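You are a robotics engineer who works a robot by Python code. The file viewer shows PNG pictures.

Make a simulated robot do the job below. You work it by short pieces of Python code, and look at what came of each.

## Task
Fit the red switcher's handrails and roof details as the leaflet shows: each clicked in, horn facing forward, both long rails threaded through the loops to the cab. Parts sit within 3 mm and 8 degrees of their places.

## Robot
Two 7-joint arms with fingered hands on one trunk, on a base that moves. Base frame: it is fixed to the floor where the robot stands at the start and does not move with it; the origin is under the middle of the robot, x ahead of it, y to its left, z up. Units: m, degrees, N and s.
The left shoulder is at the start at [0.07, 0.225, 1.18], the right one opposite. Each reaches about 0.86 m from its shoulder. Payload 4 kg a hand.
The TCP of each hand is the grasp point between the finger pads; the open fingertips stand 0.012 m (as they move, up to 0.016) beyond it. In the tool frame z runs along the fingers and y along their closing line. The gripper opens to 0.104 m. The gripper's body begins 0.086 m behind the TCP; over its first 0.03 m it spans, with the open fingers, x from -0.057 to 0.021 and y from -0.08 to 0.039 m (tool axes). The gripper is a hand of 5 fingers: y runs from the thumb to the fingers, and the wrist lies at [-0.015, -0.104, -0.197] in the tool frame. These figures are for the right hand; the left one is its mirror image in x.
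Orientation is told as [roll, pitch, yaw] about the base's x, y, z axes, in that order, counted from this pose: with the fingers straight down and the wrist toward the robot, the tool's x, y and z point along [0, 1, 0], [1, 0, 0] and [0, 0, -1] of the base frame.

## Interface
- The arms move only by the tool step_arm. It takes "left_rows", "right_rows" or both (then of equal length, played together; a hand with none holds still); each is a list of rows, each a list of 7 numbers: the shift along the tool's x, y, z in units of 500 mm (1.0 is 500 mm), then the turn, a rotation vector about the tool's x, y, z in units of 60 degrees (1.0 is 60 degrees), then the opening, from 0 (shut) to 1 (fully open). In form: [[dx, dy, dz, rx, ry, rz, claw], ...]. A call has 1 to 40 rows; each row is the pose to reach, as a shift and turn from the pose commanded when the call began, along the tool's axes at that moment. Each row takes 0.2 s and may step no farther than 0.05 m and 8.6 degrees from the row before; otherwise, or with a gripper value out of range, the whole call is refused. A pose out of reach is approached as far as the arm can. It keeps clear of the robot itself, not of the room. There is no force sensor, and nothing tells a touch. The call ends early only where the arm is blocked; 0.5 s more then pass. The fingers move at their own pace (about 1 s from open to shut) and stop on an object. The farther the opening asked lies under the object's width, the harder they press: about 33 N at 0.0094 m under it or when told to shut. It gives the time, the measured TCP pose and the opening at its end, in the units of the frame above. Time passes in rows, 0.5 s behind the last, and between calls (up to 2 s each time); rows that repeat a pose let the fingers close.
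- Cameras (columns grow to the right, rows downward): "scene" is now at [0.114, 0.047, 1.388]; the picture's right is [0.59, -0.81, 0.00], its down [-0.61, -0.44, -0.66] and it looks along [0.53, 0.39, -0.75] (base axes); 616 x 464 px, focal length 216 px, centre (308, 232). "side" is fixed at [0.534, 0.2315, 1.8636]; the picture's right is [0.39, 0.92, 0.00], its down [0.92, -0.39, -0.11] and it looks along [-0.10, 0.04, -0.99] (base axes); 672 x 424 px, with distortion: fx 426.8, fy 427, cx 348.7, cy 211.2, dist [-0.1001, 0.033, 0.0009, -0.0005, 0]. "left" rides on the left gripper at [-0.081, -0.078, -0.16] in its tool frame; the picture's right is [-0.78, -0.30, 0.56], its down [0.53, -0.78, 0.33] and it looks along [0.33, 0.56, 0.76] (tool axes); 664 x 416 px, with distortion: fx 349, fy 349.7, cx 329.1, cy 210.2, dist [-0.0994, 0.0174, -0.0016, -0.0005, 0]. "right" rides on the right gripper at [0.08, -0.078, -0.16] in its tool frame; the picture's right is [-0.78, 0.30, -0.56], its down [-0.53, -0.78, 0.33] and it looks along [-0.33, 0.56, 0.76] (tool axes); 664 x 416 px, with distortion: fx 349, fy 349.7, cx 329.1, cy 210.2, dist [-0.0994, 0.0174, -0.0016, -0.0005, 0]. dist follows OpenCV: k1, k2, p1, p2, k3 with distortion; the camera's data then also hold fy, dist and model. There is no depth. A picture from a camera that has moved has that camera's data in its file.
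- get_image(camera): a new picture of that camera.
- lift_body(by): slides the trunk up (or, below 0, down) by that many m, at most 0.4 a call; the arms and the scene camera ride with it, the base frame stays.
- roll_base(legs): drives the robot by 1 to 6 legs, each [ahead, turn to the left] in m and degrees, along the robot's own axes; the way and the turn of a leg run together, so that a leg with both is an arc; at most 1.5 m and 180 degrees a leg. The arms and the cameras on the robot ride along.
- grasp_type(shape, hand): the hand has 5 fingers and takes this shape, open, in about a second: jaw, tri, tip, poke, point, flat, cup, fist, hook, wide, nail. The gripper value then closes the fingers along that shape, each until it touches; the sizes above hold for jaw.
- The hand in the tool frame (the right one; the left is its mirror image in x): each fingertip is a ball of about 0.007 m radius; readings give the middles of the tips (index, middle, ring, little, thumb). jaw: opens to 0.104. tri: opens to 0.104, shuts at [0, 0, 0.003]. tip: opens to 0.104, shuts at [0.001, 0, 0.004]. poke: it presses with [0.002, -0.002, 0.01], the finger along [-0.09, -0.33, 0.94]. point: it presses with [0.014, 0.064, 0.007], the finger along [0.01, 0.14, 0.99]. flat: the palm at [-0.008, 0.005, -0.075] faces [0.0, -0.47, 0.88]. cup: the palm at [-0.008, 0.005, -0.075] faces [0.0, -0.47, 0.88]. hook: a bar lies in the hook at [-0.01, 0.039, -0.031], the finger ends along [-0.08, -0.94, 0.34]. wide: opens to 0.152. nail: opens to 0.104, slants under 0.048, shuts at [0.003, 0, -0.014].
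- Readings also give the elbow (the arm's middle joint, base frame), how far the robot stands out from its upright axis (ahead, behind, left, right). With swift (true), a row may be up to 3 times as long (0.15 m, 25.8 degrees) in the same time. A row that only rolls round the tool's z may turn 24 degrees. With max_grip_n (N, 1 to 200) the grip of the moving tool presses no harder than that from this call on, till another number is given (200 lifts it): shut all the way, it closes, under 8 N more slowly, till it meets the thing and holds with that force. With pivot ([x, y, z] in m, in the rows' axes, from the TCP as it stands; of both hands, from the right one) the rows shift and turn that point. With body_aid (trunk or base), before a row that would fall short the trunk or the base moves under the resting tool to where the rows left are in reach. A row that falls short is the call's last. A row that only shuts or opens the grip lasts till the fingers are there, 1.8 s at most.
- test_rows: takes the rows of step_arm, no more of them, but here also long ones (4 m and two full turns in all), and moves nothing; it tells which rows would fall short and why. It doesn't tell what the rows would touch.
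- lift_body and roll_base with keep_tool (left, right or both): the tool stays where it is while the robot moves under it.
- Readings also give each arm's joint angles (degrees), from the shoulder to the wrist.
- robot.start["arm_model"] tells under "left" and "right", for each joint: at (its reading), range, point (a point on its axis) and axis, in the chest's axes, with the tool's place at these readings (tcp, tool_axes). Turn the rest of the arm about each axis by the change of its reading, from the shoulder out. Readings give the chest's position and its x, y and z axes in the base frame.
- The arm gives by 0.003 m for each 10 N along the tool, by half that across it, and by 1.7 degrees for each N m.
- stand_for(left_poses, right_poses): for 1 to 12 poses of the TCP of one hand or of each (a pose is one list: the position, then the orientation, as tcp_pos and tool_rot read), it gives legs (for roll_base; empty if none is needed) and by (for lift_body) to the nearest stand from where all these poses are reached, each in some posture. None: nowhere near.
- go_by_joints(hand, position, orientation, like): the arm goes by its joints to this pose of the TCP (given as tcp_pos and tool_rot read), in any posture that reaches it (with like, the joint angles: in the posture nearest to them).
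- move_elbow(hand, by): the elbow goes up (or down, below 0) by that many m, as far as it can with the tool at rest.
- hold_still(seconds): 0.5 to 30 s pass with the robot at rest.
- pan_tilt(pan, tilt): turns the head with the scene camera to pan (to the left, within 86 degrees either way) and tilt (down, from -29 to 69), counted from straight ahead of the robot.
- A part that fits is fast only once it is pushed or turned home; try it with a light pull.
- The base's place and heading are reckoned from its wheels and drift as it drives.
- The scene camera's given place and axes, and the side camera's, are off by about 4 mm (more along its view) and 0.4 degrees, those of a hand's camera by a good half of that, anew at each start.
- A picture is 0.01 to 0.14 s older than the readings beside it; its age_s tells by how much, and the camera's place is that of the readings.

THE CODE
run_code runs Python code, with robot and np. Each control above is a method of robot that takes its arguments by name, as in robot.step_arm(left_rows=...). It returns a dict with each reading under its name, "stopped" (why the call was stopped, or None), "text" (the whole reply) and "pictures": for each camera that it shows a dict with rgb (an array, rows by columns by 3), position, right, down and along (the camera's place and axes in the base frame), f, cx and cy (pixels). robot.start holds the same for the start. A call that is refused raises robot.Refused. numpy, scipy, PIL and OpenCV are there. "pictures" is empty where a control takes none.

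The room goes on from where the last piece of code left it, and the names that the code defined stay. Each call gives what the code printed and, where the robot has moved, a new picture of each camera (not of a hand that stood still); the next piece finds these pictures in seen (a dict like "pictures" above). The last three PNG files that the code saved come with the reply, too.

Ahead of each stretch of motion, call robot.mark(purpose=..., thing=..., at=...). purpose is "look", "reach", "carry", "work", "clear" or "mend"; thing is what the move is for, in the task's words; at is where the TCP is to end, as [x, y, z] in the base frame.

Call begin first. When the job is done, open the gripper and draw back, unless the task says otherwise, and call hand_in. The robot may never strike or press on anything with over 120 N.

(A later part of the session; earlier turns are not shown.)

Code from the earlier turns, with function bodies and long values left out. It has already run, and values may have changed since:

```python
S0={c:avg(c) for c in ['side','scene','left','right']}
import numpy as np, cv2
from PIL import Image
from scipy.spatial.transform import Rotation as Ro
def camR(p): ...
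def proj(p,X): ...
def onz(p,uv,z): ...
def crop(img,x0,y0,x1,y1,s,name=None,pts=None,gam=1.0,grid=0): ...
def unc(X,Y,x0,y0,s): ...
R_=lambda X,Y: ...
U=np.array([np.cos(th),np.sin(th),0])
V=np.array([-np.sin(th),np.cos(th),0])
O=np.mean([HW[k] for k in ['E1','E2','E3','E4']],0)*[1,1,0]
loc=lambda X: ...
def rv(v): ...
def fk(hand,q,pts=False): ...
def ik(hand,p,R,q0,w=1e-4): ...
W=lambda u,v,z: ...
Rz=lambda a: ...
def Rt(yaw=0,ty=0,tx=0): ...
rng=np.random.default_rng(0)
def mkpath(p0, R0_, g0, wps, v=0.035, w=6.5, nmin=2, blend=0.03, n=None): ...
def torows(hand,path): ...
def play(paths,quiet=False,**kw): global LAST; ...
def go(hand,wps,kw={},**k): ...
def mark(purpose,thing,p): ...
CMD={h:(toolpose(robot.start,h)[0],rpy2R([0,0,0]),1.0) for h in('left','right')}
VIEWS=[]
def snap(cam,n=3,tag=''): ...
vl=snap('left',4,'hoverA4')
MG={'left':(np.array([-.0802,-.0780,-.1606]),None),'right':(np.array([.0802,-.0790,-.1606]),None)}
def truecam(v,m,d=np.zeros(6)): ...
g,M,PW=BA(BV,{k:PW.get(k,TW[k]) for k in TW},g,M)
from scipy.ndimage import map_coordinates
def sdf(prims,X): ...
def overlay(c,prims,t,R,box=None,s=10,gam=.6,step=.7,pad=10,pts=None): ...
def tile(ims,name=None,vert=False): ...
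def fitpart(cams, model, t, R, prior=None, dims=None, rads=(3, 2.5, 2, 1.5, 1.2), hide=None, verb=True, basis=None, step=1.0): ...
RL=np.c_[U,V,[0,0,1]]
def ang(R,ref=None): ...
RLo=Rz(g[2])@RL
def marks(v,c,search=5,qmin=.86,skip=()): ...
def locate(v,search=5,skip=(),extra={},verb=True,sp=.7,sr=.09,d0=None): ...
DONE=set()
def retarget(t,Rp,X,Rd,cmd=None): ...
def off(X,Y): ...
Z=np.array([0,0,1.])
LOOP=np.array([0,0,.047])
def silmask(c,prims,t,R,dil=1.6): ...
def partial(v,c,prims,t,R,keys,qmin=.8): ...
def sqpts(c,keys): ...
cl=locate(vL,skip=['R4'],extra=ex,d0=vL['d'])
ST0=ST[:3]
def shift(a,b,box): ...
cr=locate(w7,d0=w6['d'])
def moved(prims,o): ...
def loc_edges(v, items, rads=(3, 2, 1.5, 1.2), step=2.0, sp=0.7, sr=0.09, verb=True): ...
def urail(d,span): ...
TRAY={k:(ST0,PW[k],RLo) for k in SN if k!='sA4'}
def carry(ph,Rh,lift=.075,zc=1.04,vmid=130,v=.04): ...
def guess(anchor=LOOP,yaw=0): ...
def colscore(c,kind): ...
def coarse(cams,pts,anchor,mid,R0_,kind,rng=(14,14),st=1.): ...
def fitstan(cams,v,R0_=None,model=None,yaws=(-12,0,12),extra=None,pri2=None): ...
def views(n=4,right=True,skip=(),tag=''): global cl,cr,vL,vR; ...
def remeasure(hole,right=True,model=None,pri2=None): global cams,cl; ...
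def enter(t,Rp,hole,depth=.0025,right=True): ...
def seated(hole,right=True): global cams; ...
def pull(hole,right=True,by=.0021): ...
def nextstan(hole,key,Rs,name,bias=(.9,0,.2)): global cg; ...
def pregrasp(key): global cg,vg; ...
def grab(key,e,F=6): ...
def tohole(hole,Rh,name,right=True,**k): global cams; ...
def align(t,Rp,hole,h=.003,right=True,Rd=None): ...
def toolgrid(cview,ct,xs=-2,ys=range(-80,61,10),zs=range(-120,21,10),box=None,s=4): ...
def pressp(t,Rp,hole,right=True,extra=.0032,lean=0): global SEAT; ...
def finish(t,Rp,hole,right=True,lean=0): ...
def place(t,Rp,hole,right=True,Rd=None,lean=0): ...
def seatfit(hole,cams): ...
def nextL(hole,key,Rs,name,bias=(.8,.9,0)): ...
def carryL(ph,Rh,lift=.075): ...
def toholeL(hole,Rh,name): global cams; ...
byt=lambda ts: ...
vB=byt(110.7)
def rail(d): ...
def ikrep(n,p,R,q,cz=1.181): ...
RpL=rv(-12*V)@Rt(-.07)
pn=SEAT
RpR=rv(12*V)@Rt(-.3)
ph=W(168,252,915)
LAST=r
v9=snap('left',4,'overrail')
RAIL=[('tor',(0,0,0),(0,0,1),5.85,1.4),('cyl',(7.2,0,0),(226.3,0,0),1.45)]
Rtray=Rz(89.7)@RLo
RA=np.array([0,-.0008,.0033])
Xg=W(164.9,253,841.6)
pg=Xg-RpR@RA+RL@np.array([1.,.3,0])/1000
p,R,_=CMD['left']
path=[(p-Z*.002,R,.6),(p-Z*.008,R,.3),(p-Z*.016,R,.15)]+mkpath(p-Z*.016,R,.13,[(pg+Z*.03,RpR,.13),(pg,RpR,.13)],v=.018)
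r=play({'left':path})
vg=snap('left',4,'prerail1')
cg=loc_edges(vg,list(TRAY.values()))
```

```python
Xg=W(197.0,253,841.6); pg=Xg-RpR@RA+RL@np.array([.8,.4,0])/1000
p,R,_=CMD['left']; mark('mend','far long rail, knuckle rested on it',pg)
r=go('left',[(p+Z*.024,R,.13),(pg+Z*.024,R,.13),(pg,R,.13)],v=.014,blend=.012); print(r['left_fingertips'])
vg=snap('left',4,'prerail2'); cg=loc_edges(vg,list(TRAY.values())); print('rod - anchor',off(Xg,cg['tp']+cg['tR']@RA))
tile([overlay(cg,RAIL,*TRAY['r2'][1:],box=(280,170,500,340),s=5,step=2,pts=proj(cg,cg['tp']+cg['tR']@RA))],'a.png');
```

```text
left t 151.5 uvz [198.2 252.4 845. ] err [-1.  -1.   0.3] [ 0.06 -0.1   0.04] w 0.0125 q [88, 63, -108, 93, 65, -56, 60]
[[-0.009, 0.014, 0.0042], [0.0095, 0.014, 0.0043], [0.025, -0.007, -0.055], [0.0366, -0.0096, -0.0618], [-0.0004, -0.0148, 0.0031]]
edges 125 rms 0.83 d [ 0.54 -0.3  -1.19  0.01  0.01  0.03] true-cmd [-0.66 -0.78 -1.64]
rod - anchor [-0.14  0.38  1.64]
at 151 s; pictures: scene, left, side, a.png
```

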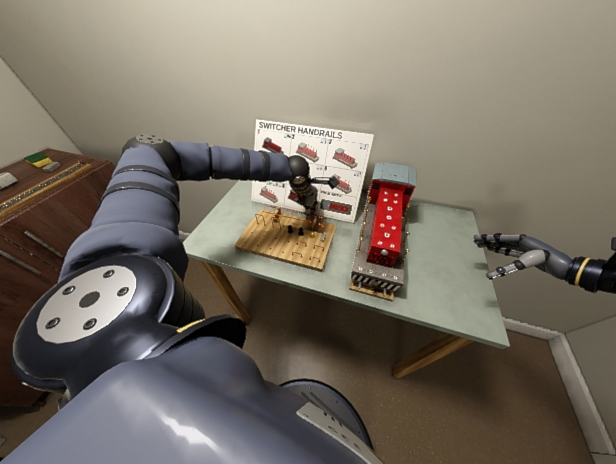

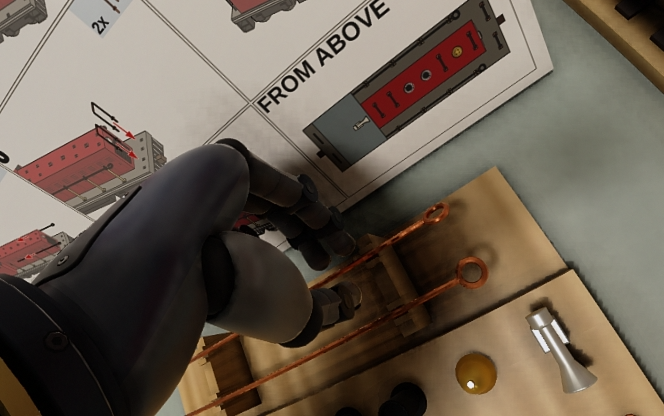

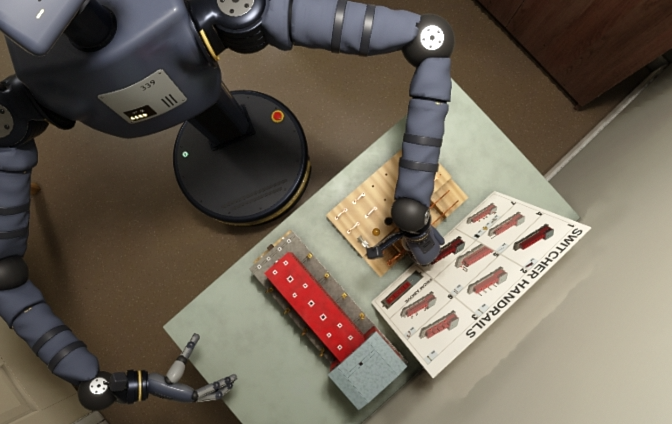

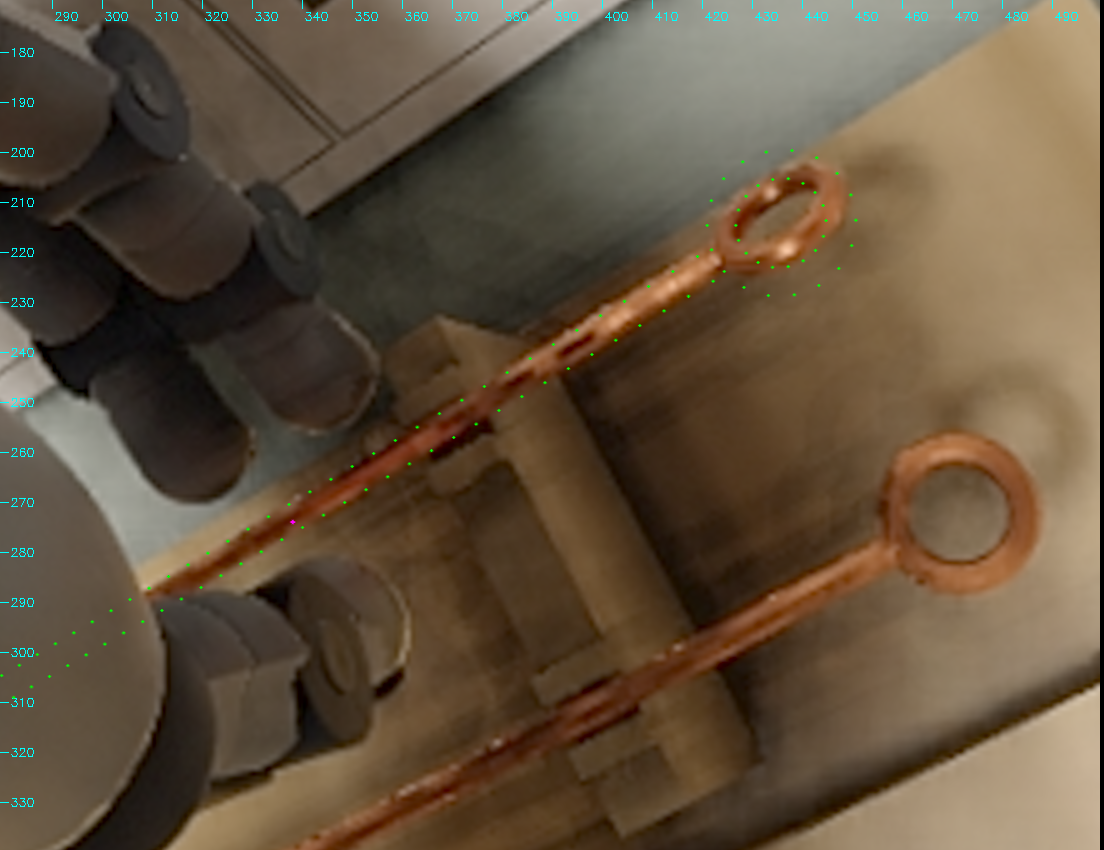

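```python
p,R,gg=CMD['left']; p=p+Z*.0005
r=play({'left':[(p,R,0.),(p,R,0.),(p,R,0.)]},max_grip_n=6); print(r['left_fingertips'])
va=snap('left',2,'railheld')
mark('carry','first long rail',W(-112,-58,932))
r=play({'left':[(p+Z*z/1000,R,0.) for z in(2,5,10,16,20)]}); print(r['left_fingertips'])
vb=snap('left',4,'raillift')
tile([crop(va['f32'],180,170,480,416,3,gam=.6,grid=20),crop(vb['f32'],180,170,480,416,3,gam=.6,grid=20)],'a.png');
```

```text
left t 153.1 uvz [197.6 252.8 844.5] err [-1.7 -0.6 -0.7] [ 0.06 -0.1   0.04] w 0.0 q [88, 63, -108, 94, 65, -56, 60]
[[-0.0081, 0.0056, 0.0043], [0.0081, 0.0068, 0.0028], [0.0249, -0.0074, -0.0626], [0.0365, -0.0078, -0.0673], [-0.0004, -0.0067, 0.0032]]
left t 154.4 uvz [199.  252.7 865.7] err [-0.3 -0.7  0.5] [ 0.06 -0.2   0.04] w 0.0 q [90, 64, -106, 95, 66, -59, 59]
[[-0.0088, 0.0069, 0.0038], [0.0084, 0.0072, 0.0034], [0.0247, -0.005, -0.0648], [0.0365, -0.0055, -0.0713], [-0.0004, -0.0067, 0.0032]]
at 154 s; pictures: scene, left, side, a.png
```

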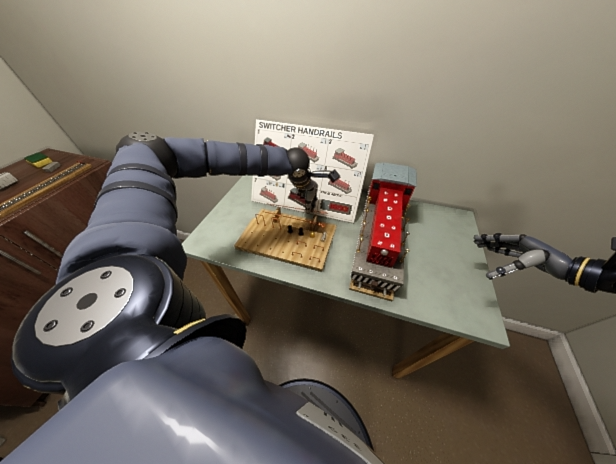

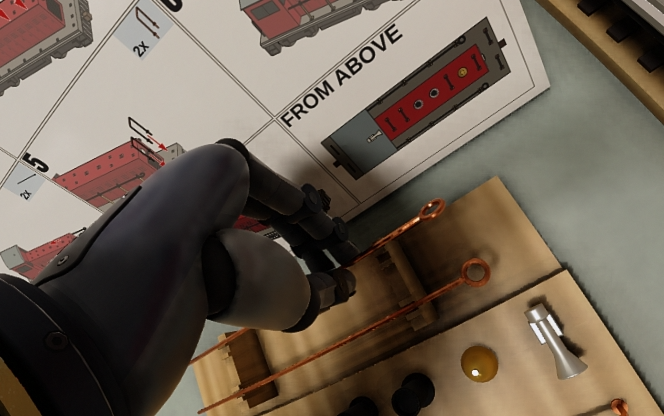

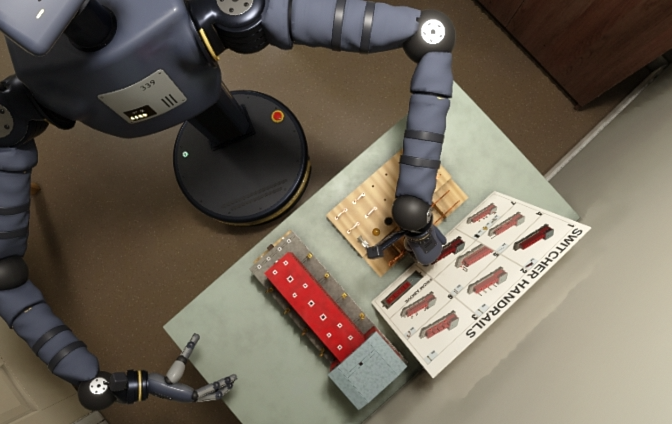

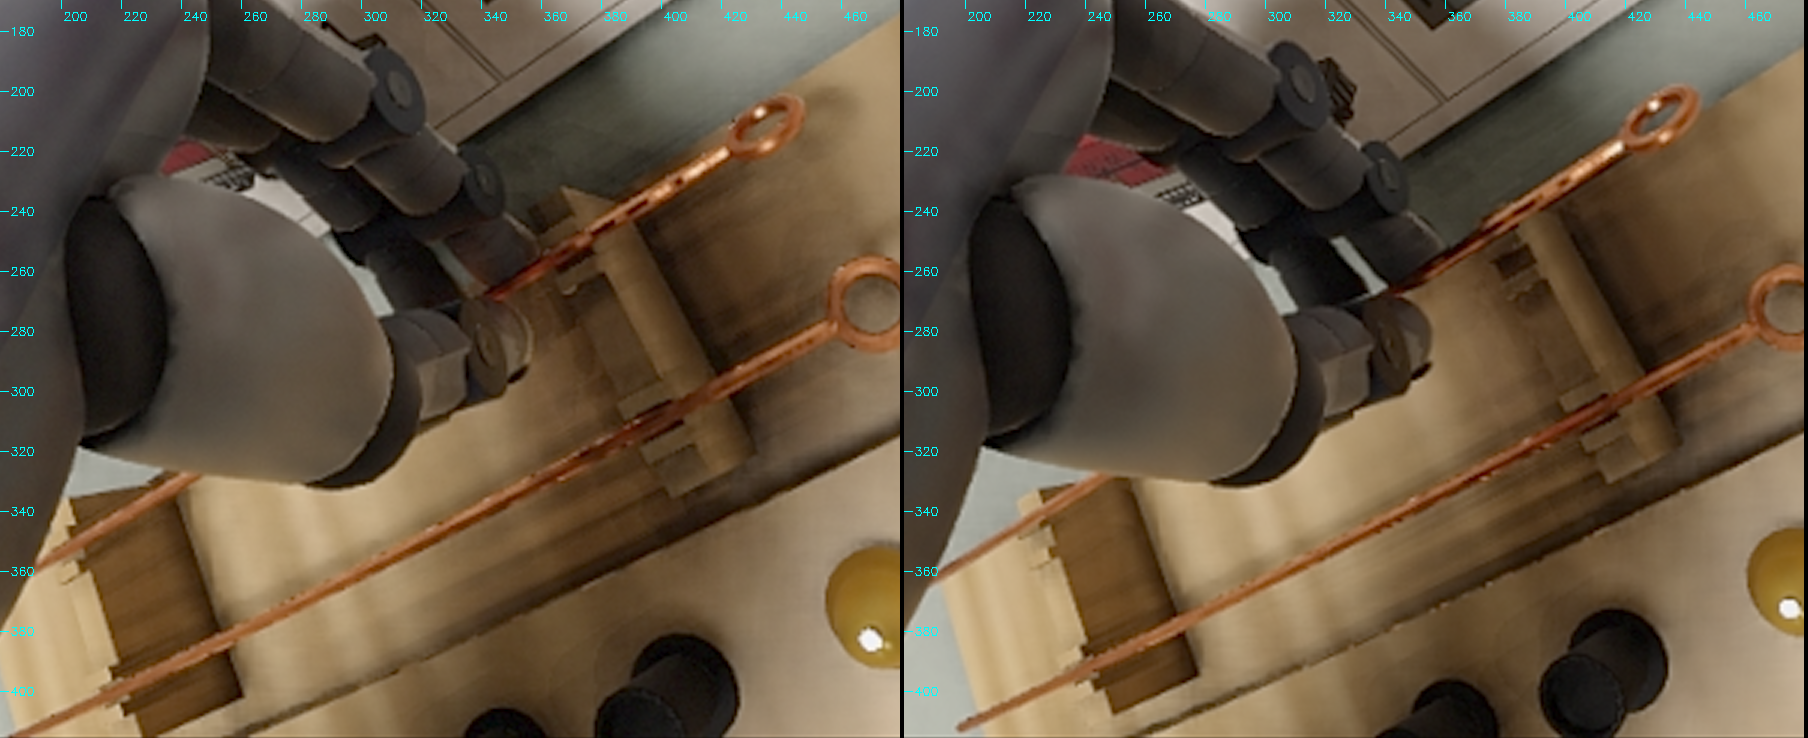

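```python
p,R,_=CMD['left']; TIPT=R.T@(W(197.6,417,841.6+20.5)-p+RL@np.array([.8,.4,0])/1000); print(TIPT*1000)
Rth=Rz(-89.77)@R
ZL=928.6
ph=W(38,-57.7,ZL)-Rth@TIPT+RL@np.array([.7,1,.3])/1000
wps=[(W(170,240,945),Rz(-6)@R,0.),(W(-20,50,995),Rz(-58)@R,0.),(ph+Z*.05,Rth,0.),(ph,Rth,0.)]
path=mkpath(*CMD['left'],wps,v=.032,w=5.5,blend=[.05,.08,.035]); print(len(path),robot.test_rows(left_rows=torows('left',path))['text'][:300])
print(np.array([loc(a+b@TIPT)*1000 for a,b,_ in path]).round(0).astype(int).tolist()); print(loc(ph)*1000)
```

```text
[164.00082486  -1.07181755   3.17525299]
33 every row is in reach
left fingertips at the last pose, as now bent (base frame): [[0.348, -0.026, 0.927], [0.364, -0.021, 0.927], [0.381, -0.018, 0.997], [0.392, -0.014, 1.003], [0.352, -0.011, 0.931]]
[[198, 417, 865], [197, 416, 870], [196, 415, 877], [194, 413, 889], [192, 410, 905], [189, 405, 923], [185, 395, 938], [182, 381, 947], [178, 364, 951], [175, 347, 955], [171, 329, 958], [167, 310, 962], [163, 291, 966], [158, 271, 969], [153, 250, 973], [147, 229, 977], [141, 207, 981], [134, 185, 984], [127, 162, 987], [120, 139, 988], [112, 116, 989], [103, 91, 988], [94, 67, 987], [85, 43, 985], [74, 18, 984], [63, -7, 982], [53, -29, 981], [44, -47, 975], [39, -56, 960], [39, -57, 947], [39, -57, 938], [39, -57, 932], [39, -57, 929]]
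[-125.29938053  -58.22696218  931.96156001]
at 154 s; pictures: scene, side
```

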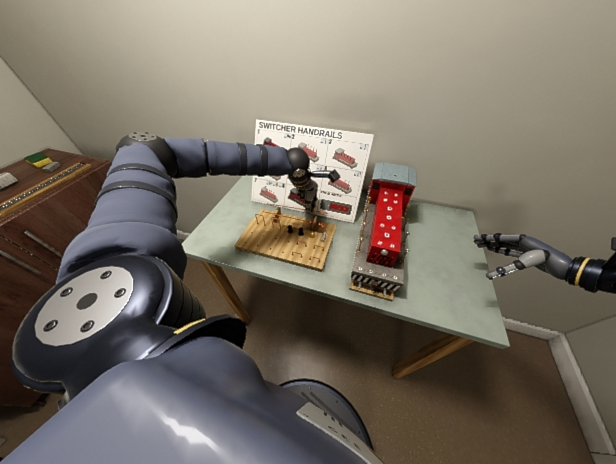

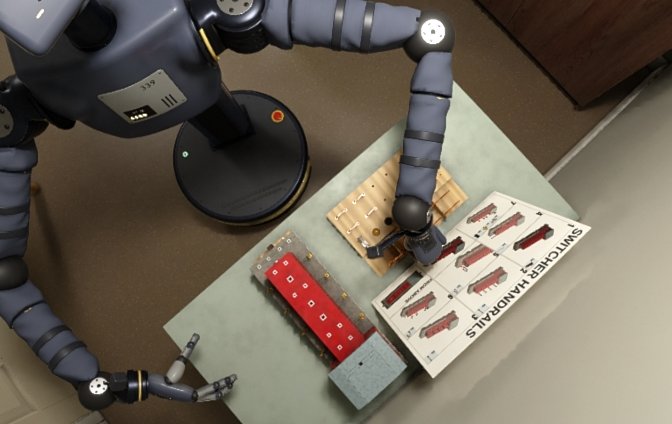

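```python
mark('carry','first long rail to the right-hand loops',ph)
r=play({'left':path}); print(r['left_fingertips'])
cams=views(4,True,tag='rail0')
tile([crop(vL['f32'],0,150,480,416,2.2,gam=.6,grid=20),crop(vR['f32'],0,200,200,416,4,gam=.6,grid=20)],'a.png');
```

```text
left t 161.3 uvz [-126.8  -57.8  932.4] err [-1.5  0.4  0.4] [-0.1   0.13 -0.05] w 0.0 q [96, 26, -101, 125, 77, -58, 32]
[[-0.0088, 0.0069, 0.0038], [0.0091, 0.0061, 0.0037], [0.0247, -0.005, -0.0648], [0.0365, -0.0055, -0.0713], [-0.0001, -0.0067, 0.0042]]
left marks ['E3', 'E4'] rms 0.02 d [ 0.7  -0.61  0.52  0.   -0.03 -0.03] true-cmd [-0.81 -0.17  0.82] [-0.1   0.16 -0.04]
at 161 s; pictures: scene, left, side, a.png
```

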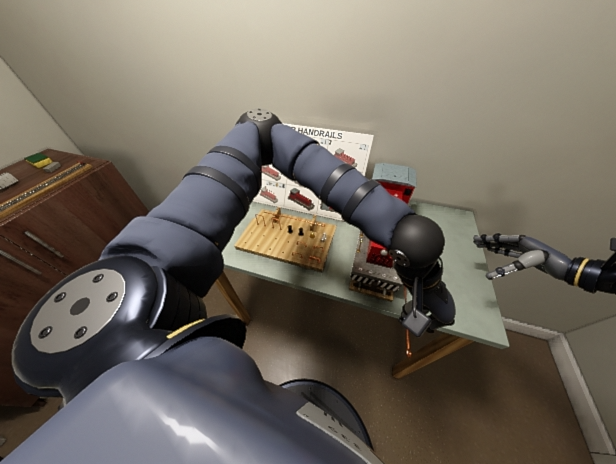

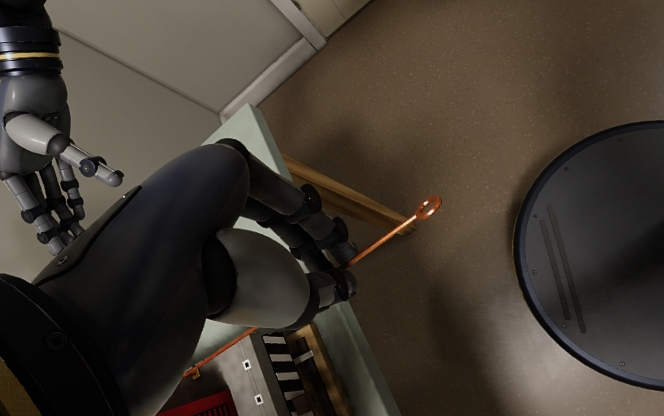

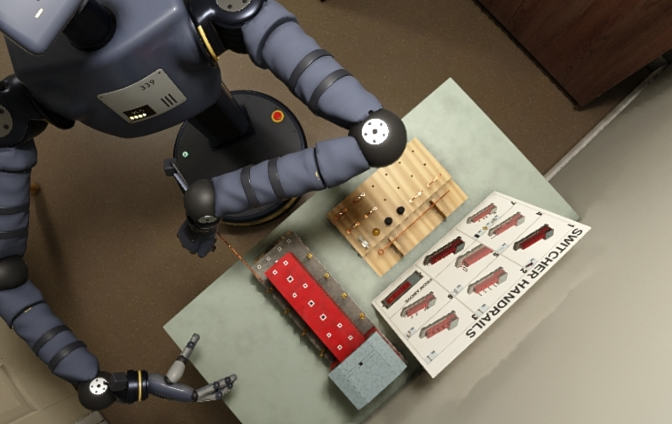

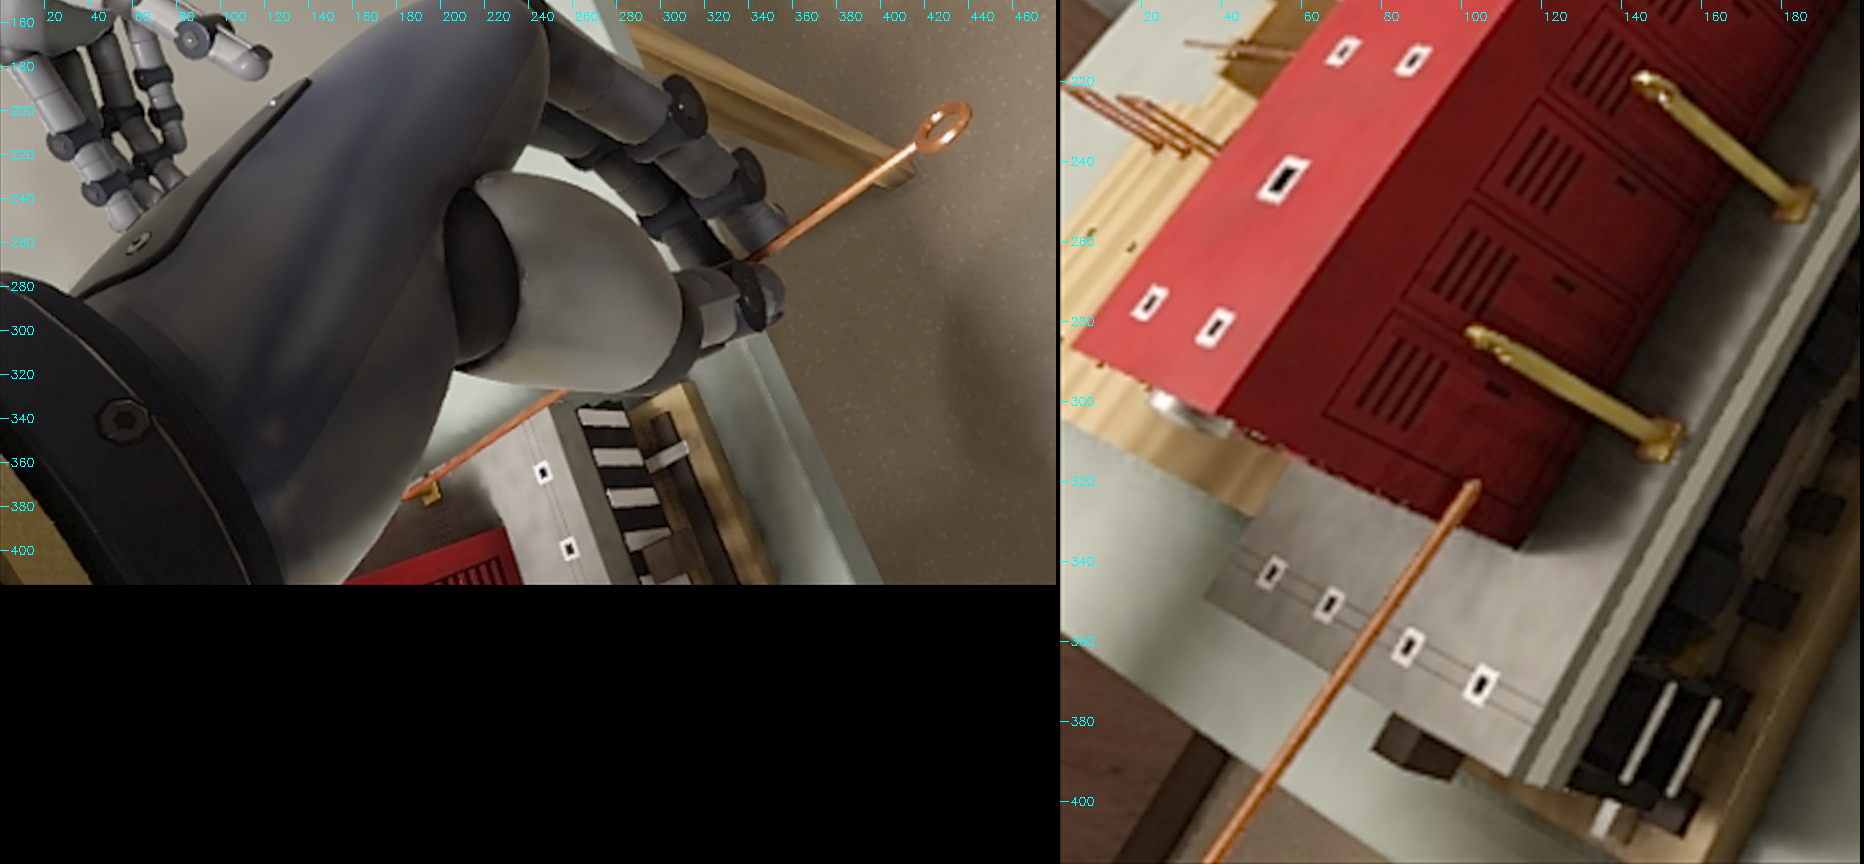

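```python
lib14=r'''
HANDL=np.array([(0,275),(30,283),(150,175),(215,140),(245,140),(255,158),(300,185),(322,190),(330,212),(348,225),(362,250),(350,266),(359,285),(350,302),(318,316),(300,333),(240,330),(208,322),(195,360),(150,416),(0,416)],np.int32)
HM=cv2.fillPoly(np.zeros((416,664),np.uint8),[HANDL],1)>0
def inhand(uv):
    q=np.round(uv).astype(int); ok=(q[:,0]>=0)&(q[:,0]<664)&(q[:,1]>=0)&(q[:,1]<416); o=np.ones(len(q),bool); o[ok]=HM[q[ok,1],q[ok,0]]; return o
BODY=[('box',(152,1,916),(123,34,36.8)),('box',(330,1,930),(53,65,50))]
def bodyhide(c,Xw):
    P=(Xw-O)@RL*1000; C=loc(c['position'])*1000; ts=np.linspace(.004,.6,120)
    return sdf(BODY,(P[:,None]+ts[None,:,None]*(C-P)[:,None]).reshape(-1,3)).reshape(len(P),-1).min(1)<.8
HANDM=[('cyl',(0,0,8),(0,0,-20),24),('cyl',(8,0,-20),(12,-5,-90),48),('cyl',(12,-10,-90),(15,-104,-197),50)]
def railhide(ic,c,Xw,uv,P,I):
    m=bodyhide(c,Xw)
    if ic==0: return m|inhand(uv)
    ct=cams[0]; return m|~visible2(HANDM,(Xw-ct['tp'])@ct['tR']*1000,ct['tR'].T@(c['position']-ct['tp'])*1000)
def visible2(prims,P,C):
    ts=np.linspace(0,1,150); return sdf(prims,(P[:,None]+ts[None,:,None]*(C-P)[:,None]).reshape(-1,3)).reshape(len(P),-1).min(1)>0
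RTIP=np.array([.2263,0,0])
def railcoarse(cams,t,R,gp):
    S=[colscore(c,'copper') for c in cams]; xs=np.arange(10,226,3.)/1000; G=t+R@[gp,0,0]; X0=t+np.outer(xs,R[:,0]); best=(-1,)
    ks=[~railhide(i,c,X0,proj(c,X0),None,None) for i,c in enumerate(cams)]
    for a in np.arange(-8,8.1,.25):
        for b in np.arange(-5,5.1,.25):
            R1=rv(a*V+b*Z)@R; X=G+np.outer(xs-gp,R1[:,0]); s=0
            for c,Sc,k in zip(cams,S,ks):
                uv=proj(c,X[k]); s+=map_coordinates(Sc,[uv[:,1],uv[:,0]],order=1).sum()
            if s>best[0]: best=(s,R1)
    return G-best[1]@[gp,0,0],best[1]
def fitrail(cams,t,R,gp=None,rolls=(0,),rads=(3,2,1.5,1.2),pri=None,verb=False):
    if gp: t,R=railcoarse(cams,t,R,gp)
    out=[]
    for ro in rolls:
        a,b,_=fitpart(cams,RAIL,t,R@rv([ro,0,0]),hide=railhide,rads=rads,step=1.5,verb=verb,prior=pri); out.append((FITQ,a,b))
    if len(rolls)>1: print([(round(q),round(railang(b)[0])) for q,a,b in out])
    q,t,R=max(out,key=lambda a:a[0]); print('eye',(loc(t)*1000).round(1),'tip',(loc(t+R@RTIP)*1000).round(1),'roll,pitch(down),yaw',railang(R).round(2)); return t,R
def railang(R): return Ro.from_matrix(RLo.T@R).as_euler('xyz',degrees=True)
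def railvs(t,R,side):
    for i in(1,2,3,4):
        C=LOOPS[side+str(i)]; s=((C-t)@RLo[:,0])/(R[:,0]@RLo[:,0]); print('  loop',i,'rod-loop v,z',off(t+s*R[:,0],C)[1:],'tip to go %.1f'%((s-RTIP[0])*1000),end=';')
    print()
'''
open('lib14.py','w').write(lib14); exec(lib14)
LOOPS={}
for k in('R1','R2','R3','R4','L1','L2','L3','L4'):
    tdone={'R4':27,'R3':44,'R2':63,'R1':86,'L4':102,'L3':116,'L2':129,'L1':143}[k]
    vs=[v for v in VIEWS if 'c' in v and v['read']['time_s']>tdone and len(v.get('obs',{}))>=3]
    use=[]
    for v in vs:
        c=v['c']; X=(PW[k]+Z*.049)[None]; uv=proj(c,X)
        if (camR(c)@(X[0]-c['position']))[2]>.1 and 12<uv[0,0]<650 and 12<uv[0,1]<404 and not bodyhide(c,X)[0] and (v['cam']=='left' and not inhand(uv)[0] and uv[0,0]>290 or v is vR): use.append(c)
    use=use[::max(1,len(use)//6)]
    if not use: LOOPS[k]=PW[k]+Z*.0493; print(k,'none'); continue
    t0=PW[k]+Z*.0022
    t,R,_=fitpart(use,ST0[1:],t0,RLo,prior=lambda t,R:np.r_[(t-t0)[:2]*1000/.2,ang(R,RLo)/3],rads=(2,1.5,1.2),verb=False,hide=lambda ic,c,Xw,uv,P,I:bodyhide(c,Xw))
    LOOPS[k]=t+R@LOOP; print(k,len(use),'loop-hole',off(LOOPS[k],PW[k]),ang(R,RLo).round(1))
Rr=cl['tR']@(RpR.T@Rtray); GP=.0623; t=cl['tp']+cl['tR']@np.array([-.001,0,.0035])-Rr@[GP,0,0]
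t,Rr=fitrail(cams,t,Rr,gp=GP,rolls=(-50,-25,0,25,50)); railvs(t,Rr,'R')
tile([overlay(cl,RAIL,t,Rr,box=(170,185,450,390),s=3.5,step=2),overlay(cr,RAIL,t,Rr,box=(20,270,130,416),s=5,step=3)],'a.png');
```

```text
R1 10 loop-hole [ 0.13 -0.16 49.11] [0.3 0.2 0.7]
R2 7 loop-hole [ 6.000e-02 -2.000e-02  4.931e+01] [-0.2 -0.1  1.8]
R3 7 loop-hole [-0.   -0.09 49.48] [ 0.1 -0.3 -0.6]
R4 6 loop-hole [-3.000e-02 -9.000e-02  4.948e+01] [-0.  -0.5 -2.4]
L1 none
L2 5 loop-hole [-1.19 -0.68 50.97] [ 0.8 -1.4  6.2]
L3 9 loop-hole [-0.31 -0.17 49.58] [ 0.3 -0.8  1. ]
L4 7 loop-hole [2.500e-01 2.000e-02 4.911e+01] [-0.1  0.1 -1.5]
[(139, -67), (131, -64), (133, 27), (140, 40), (134, 53)]
eye [-189.6  -59.7  936.3] tip [ 35.4 -54.3 912.5] roll,pitch(down),yaw [40.29  6.04  1.46]
  loop 1 rod-loop v,z [  4.27 -18.59] tip to go 26.0;  loop 2 rod-loop v,z [  5.65 -25.13] tip to go 86.3;  loop 3 rod-loop v,z [  7.26 -31.65] tip to go 146.7;  loop 4 rod-loop v,z [  8.79 -37.99] tip to go 207.0;
at 161 s; pictures: a.png
```

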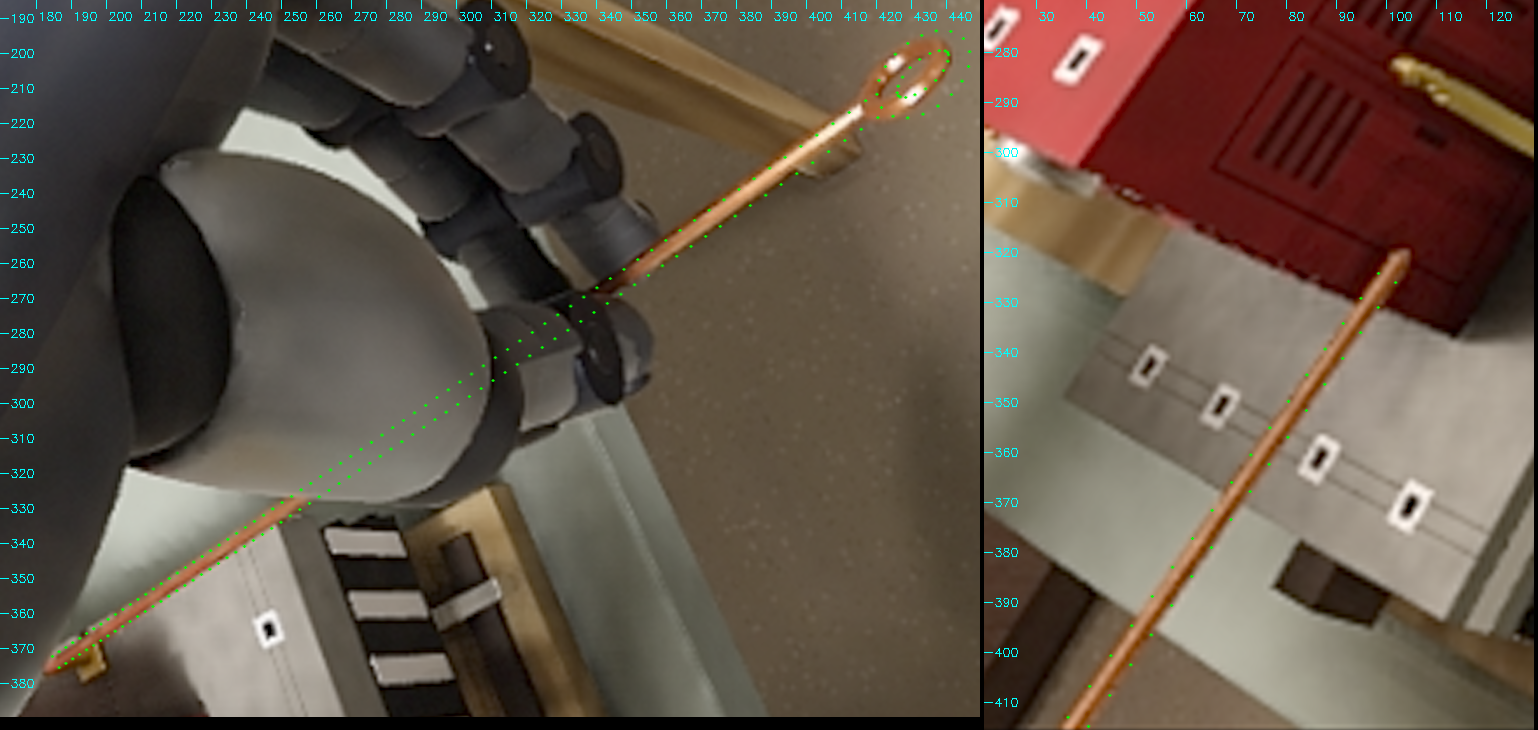

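```python
for k in LOOPS: LOOPS[k]=PW[k]+Z*.00935+Z*.04
t,Rr=fitrail(cams,t+Rr[:,0]*.0035,Rr@rv([-railang(Rr)[0],0,0]),rolls=(-85,-70,-55,20,35,50)); railvs(t,Rr,'R')
gt=cl['tR'].T@(t-cl['tp']); gd=cl['tR'].T@Rr[:,0]; print('in tool: eye',(gt*1000).round(1),'dir',gd.round(4),'at x=0',((gt-gd*gt[0]/gd[0])*1000).round(2))
G0=gt-gd*gt[0]/gd[0]; GP=-gt[0]/gd[0]
cb=truecam(vb,M['left']); cams_=cams; cams=[cb]
pri=lambda t,R:np.r_[(cb['tR'].T@(t+R[:,0]*GP-cb['tp'])-G0)[1:]*1000/.3,((cb['tR'].T@R[:,0])[1]-gd[1])/.005]
tb,Rb=fitrail([cb],cb['tp']+cb['tR']@gt,cb['tR']@cl['tR'].T@Rr,pri=pri,rads=(6,5,4,3,2,1.5,1.2)); print((cb['tR'].T@Rb[:,0]).round(4),(cb['tR'].T@(tb-cb['tp'])*1000).round(1)); cams=cams_
tile([overlay(cl,RAIL,t,Rr,box=(385,185,450,240),s=9,step=1.5),overlay(cr,RAIL,t,Rr,box=(70,300,120,355),s=9,step=2),overlay(cb,RAIL,tb,Rb,box=(170,185,450,390),s=2.4,step=3)],'a.png');
```

```text
[(136, -92), (138, -66), (140, -65), (144, 34), (144, 34), (156, 49)]
eye [-187.2  -60.5  936.5] tip [ 37.7 -54.  912.1] roll,pitch(down),yaw [49.27  6.19  1.73]
  loop 1 rod-loop v,z [  4.43 -19.  ] tip to go 23.5;  loop 2 rod-loop v,z [  6.25 -25.51] tip to go 84.0;  loop 3 rod-loop v,z [  8.06 -32.02] tip to go 144.4;  loop 4 rod-loop v,z [  9.87 -38.54] tip to go 204.8;
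in tool: eye [-61.1   1.4  -3.9] dir [ 0.9941 -0.0085  0.108 ] at x=0 [0.   0.9  2.76]
eye [200.  191.2 865.1] tip [197.4 417.2 854.9] roll,pitch(down),yaw [72.3   2.6  90.73]
[ 0.9989 -0.0061  0.0468] [-61.4   1.9  -0.4]
at 161 s; pictures: a.png
```

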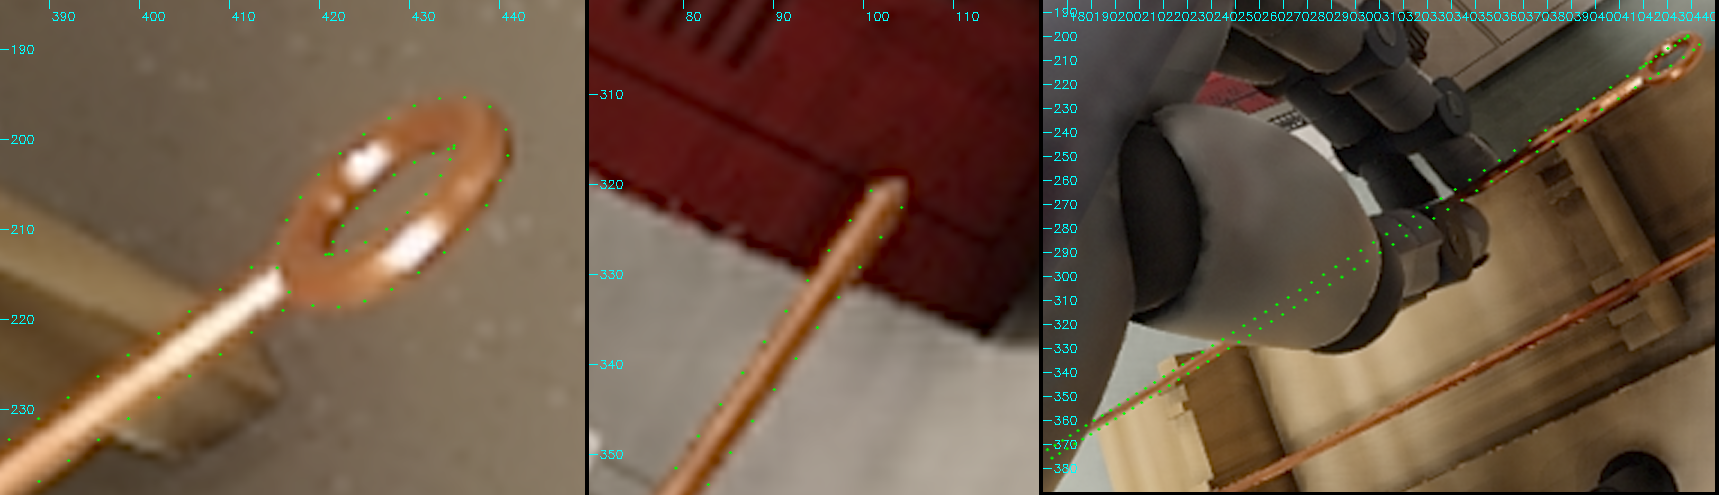

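```python
lib15=r'''
def aimrail(t,R,tipX,pitch=0,yaw=0):
    d=rv(pitch*V+yaw*Z)@RLo[:,0]; ax=np.cross(R[:,0],d); D=Ro.from_rotvec(ax/np.linalg.norm(ax)*np.arcsin(np.linalg.norm(ax))).as_matrix()
    Rd=D@R; X=tipX-Rd@RTIP; return retarget(t,R,X,Rd),X,Rd
def railshow(t,R,side,i):
    C=LOOPS[side+str(i)]; ims=[overlay(cl,RAIL,t,R,box=(170,185,450,390),s=2.4,step=3)]
    for c in cams[1:]:
        q=proj(c,C)[0]; ims.append(overlay(c,RAIL,t,R,box=np.r_[q-[28,20],q+[22,30]],s=10,step=2,pts=proj(c,[C,t+R@RTIP])))
    tile(ims,'a.png')
def railstep(path,X,Rd,side,i,**k):
    global cams
    play({'left':path},**k); cams=views(3,True); t,R=fitrail(cams,X,Rd,gp=GP); railvs(t,R,side)
    gd=cl['tR'].T@R[:,0]; print('in-hand droop %.2f yaw %.2f'%(np.degrees(gd[2]),np.degrees(gd[1]))); railshow(t,R,side,i); return t,R
'''
open('lib15.py','w').write(lib15); exec(lib15)
tg,X,Rd=aimrail(t,Rr,LOOPS['R1']-U*.006,pitch=-.6); X=X+0
tg=(tg[0]+Z*.0017,tg[1],0.)
mark('work','thread the first long rail through the loops',tg[0]+U*.135)
path=mkpath(*CMD['left'],[tg],v=.008,w=3); print(len(path))
t,Rr=railstep(path,X+Z*.0017,Rd,'R',1)
```

```text
5
left t 162.7 uvz [-110.6  -58.1  931.7] err [-1.4 -1.1  1. ] [-0.03 -0.02  0.2 ] w 0.0 q [97, 25, -102, 126, 70, -61, 33]
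left marks ['E3', 'E4'] rms 0.05 d [ 0.61  0.15  0.35  0.01 -0.02 -0.  ] true-cmd [-1.02 -0.5   0.96] [-0.12 -0.07  0.27]
eye [-171.4  -58.2  928.3] tip [ 54.9 -57.  930.6] roll,pitch(down),yaw [47.74 -0.6   0.38]
  loop 1 rod-loop v,z [0.75 2.1 ] tip to go 6.2;  loop 2 rod-loop v,z [1.15 2.73] tip to go 66.3;  loop 3 rod-loop v,z [1.55 3.35] tip to go 126.3;  loop 4 rod-loop v,z [1.95 3.98] tip to go 186.4;
in-hand droop 6.42 yaw -0.49
at 163 s; pictures: scene, left, side, a.png
```

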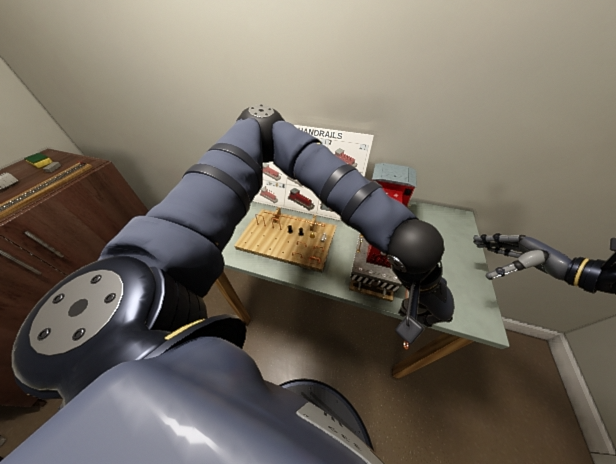

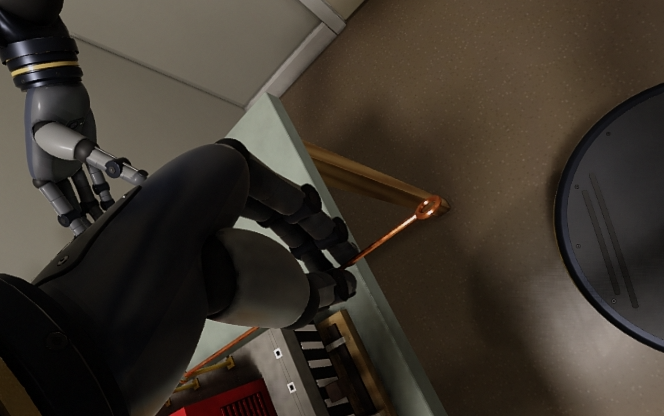

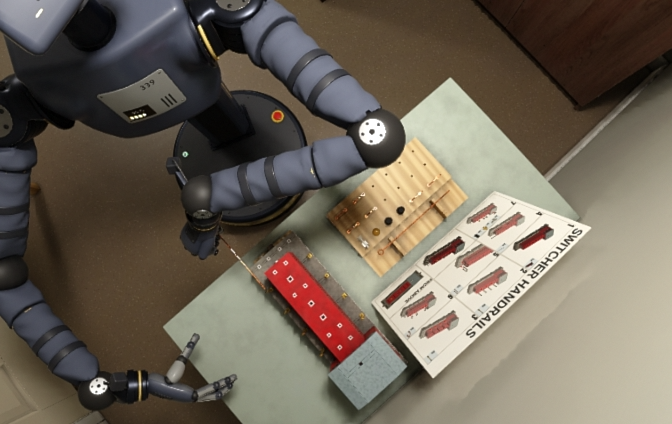

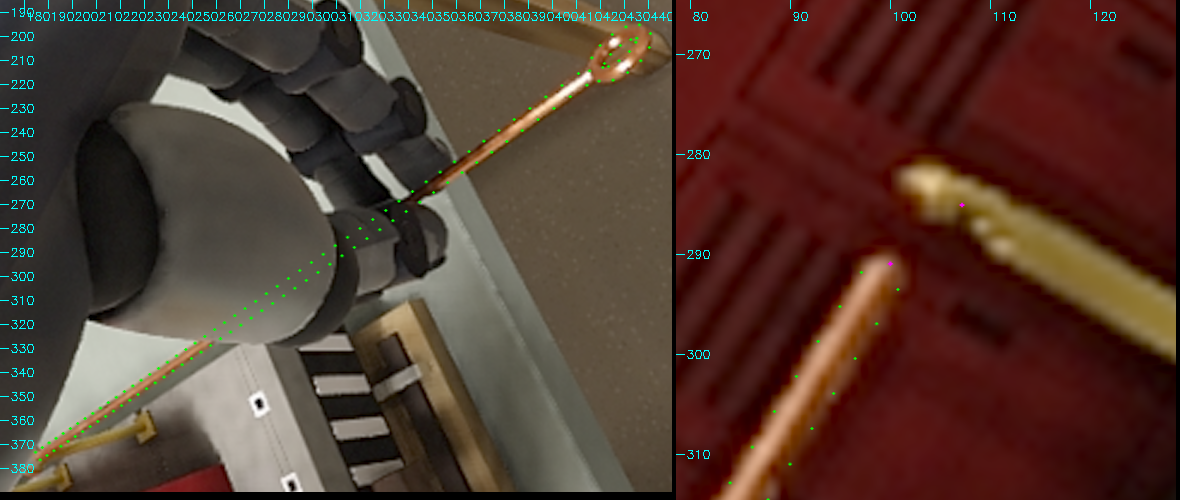

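```python
def through(t,R,side,i,past=.007,dz=0.):
    C=LOOPS[side+str(i)]; s=((C-t)@RLo[:,0])/(R[:,0]@RLo[:,0]); e=C+Z*dz-(t+s*R[:,0]); go_=R[:,0]*(s-RTIP[0]+past); p,Rc,_=CMD['left']
    path=[(p+e,Rc,0.),(p+e+go_*.15,Rc,0.),(p+e+go_*.5,Rc,0.),(p+e+go_*.85,Rc,0.),(p+e+go_,Rc,0.)]
    return railstep(path,t+e+go_,R,side,i)
t,Rr=through(t,Rr,'R',1,dz=.0002)
```

```text
left t 164.0 uvz [-98.1 -57.5 929.6] err [-2.1  0.2  0.6] [-0.13 -0.02  0.2 ] w 0.0 q [96, 26, -102, 124, 71, -60, 30]
left marks ['E3', 'E4'] rms 0.02 d [ 0.76 -0.44  0.7   0.01 -0.03 -0.02] true-cmd [-1.79 -0.37  0.05] [-0.17 -0.02  0.2 ]
eye [-158.9  -59.2  926.1] tip [ 67.3 -57.3 927.3] roll,pitch(down),yaw [48.95 -0.29  0.56]
  loop 1 rod-loop v,z [ 0.43 -1.36] tip to go -6.2;  loop 2 rod-loop v,z [ 1.01 -1.06] tip to go 53.8;  loop 3 rod-loop v,z [ 1.6  -0.75] tip to go 113.9;  loop 4 rod-loop v,z [ 2.18 -0.44] tip to go 173.9;
in-hand droop 6.72 yaw -0.68
at 164 s; pictures: scene, left, side, a.png
```

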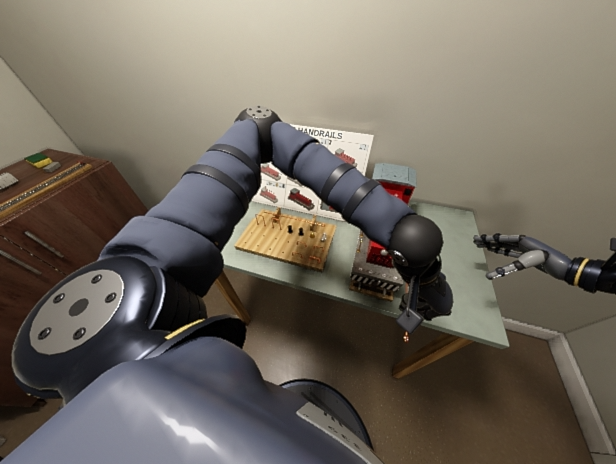

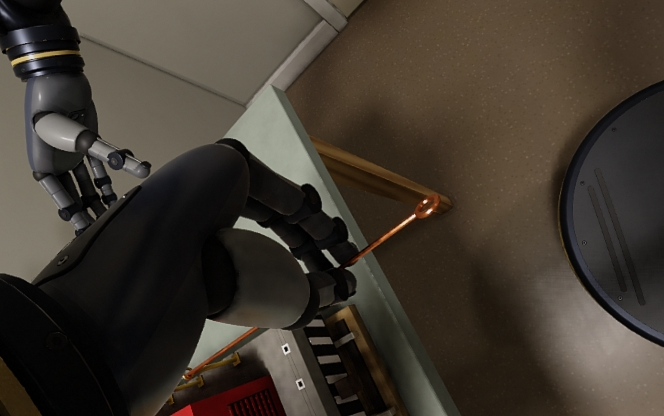

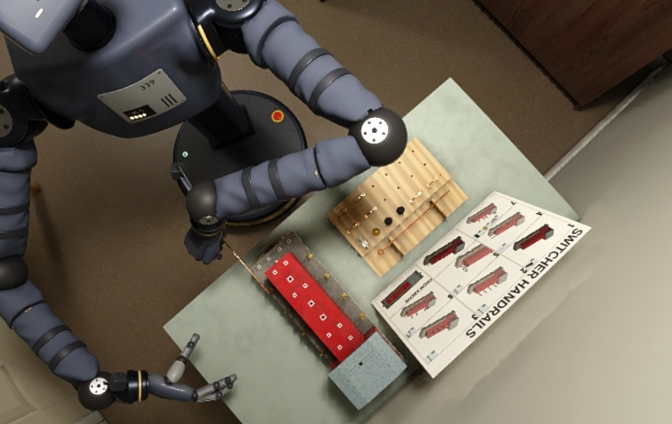

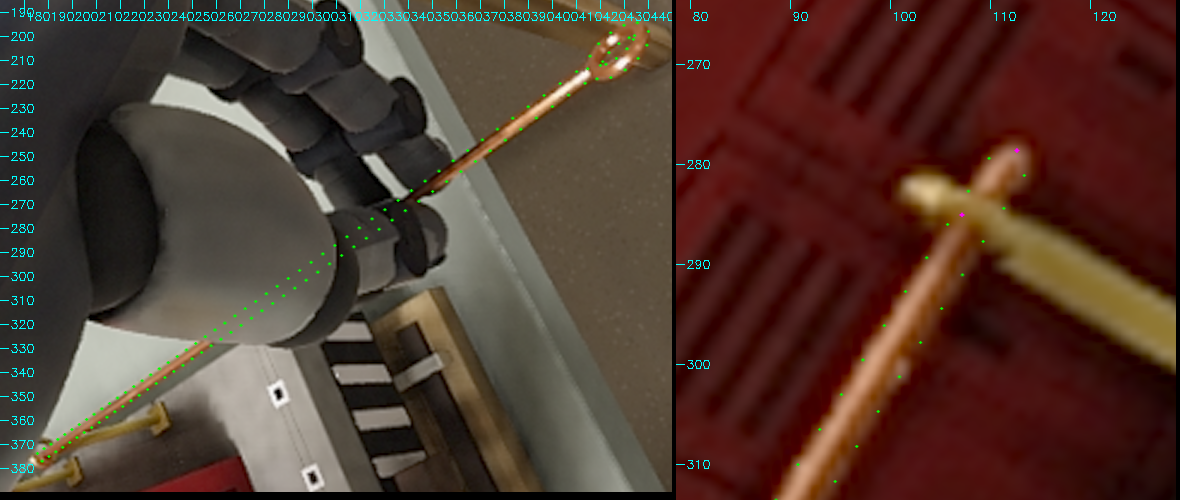

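```python
def advance(t,R,side,i,before=.006,creep=.3,dz=0.):
    tg,X,Rd=aimrail(t,R,LOOPS[side+str(i)]-U*before+Z*(np.radians(creep)*.165+dz),pitch=-creep)
    return railstep(mkpath(*CMD['left'],[tg],v=.013,w=3),X,Rd,side,i)
t,Rr=advance(t,Rr,'R',2)
```

```text
left t 165.3 uvz [-49.5 -56.5 931. ] err [-1.3  0.2 -0.1] [-0.14  0.18  0.3 ] w 0.0 q [97, 29, -102, 117, 77, -57, 18]
left marks ['E2', 'E3', 'E4'] rms 0.02 d [ 1.18 -0.5   0.23 -0.   -0.02 -0.02] true-cmd [-0.63 -0.27  0.2 ] [-0.08  0.13  0.31]
eye [-109.8  -57.7  929.2] tip [116.5 -56.8 928.3] roll,pitch(down),yaw [48.9   0.22  0.29]
  loop 1 rod-loop v,z [ 0.71 -0.03] tip to go -55.4;  loop 2 rod-loop v,z [ 1.01 -0.26] tip to go 4.7;  loop 3 rod-loop v,z [ 1.31 -0.5 ] tip to go 64.7;  loop 4 rod-loop v,z [ 1.61 -0.73] tip to go 124.8;
in-hand droop 7.13 yaw -0.78
at 165 s; pictures: scene, left, side, a.png
```

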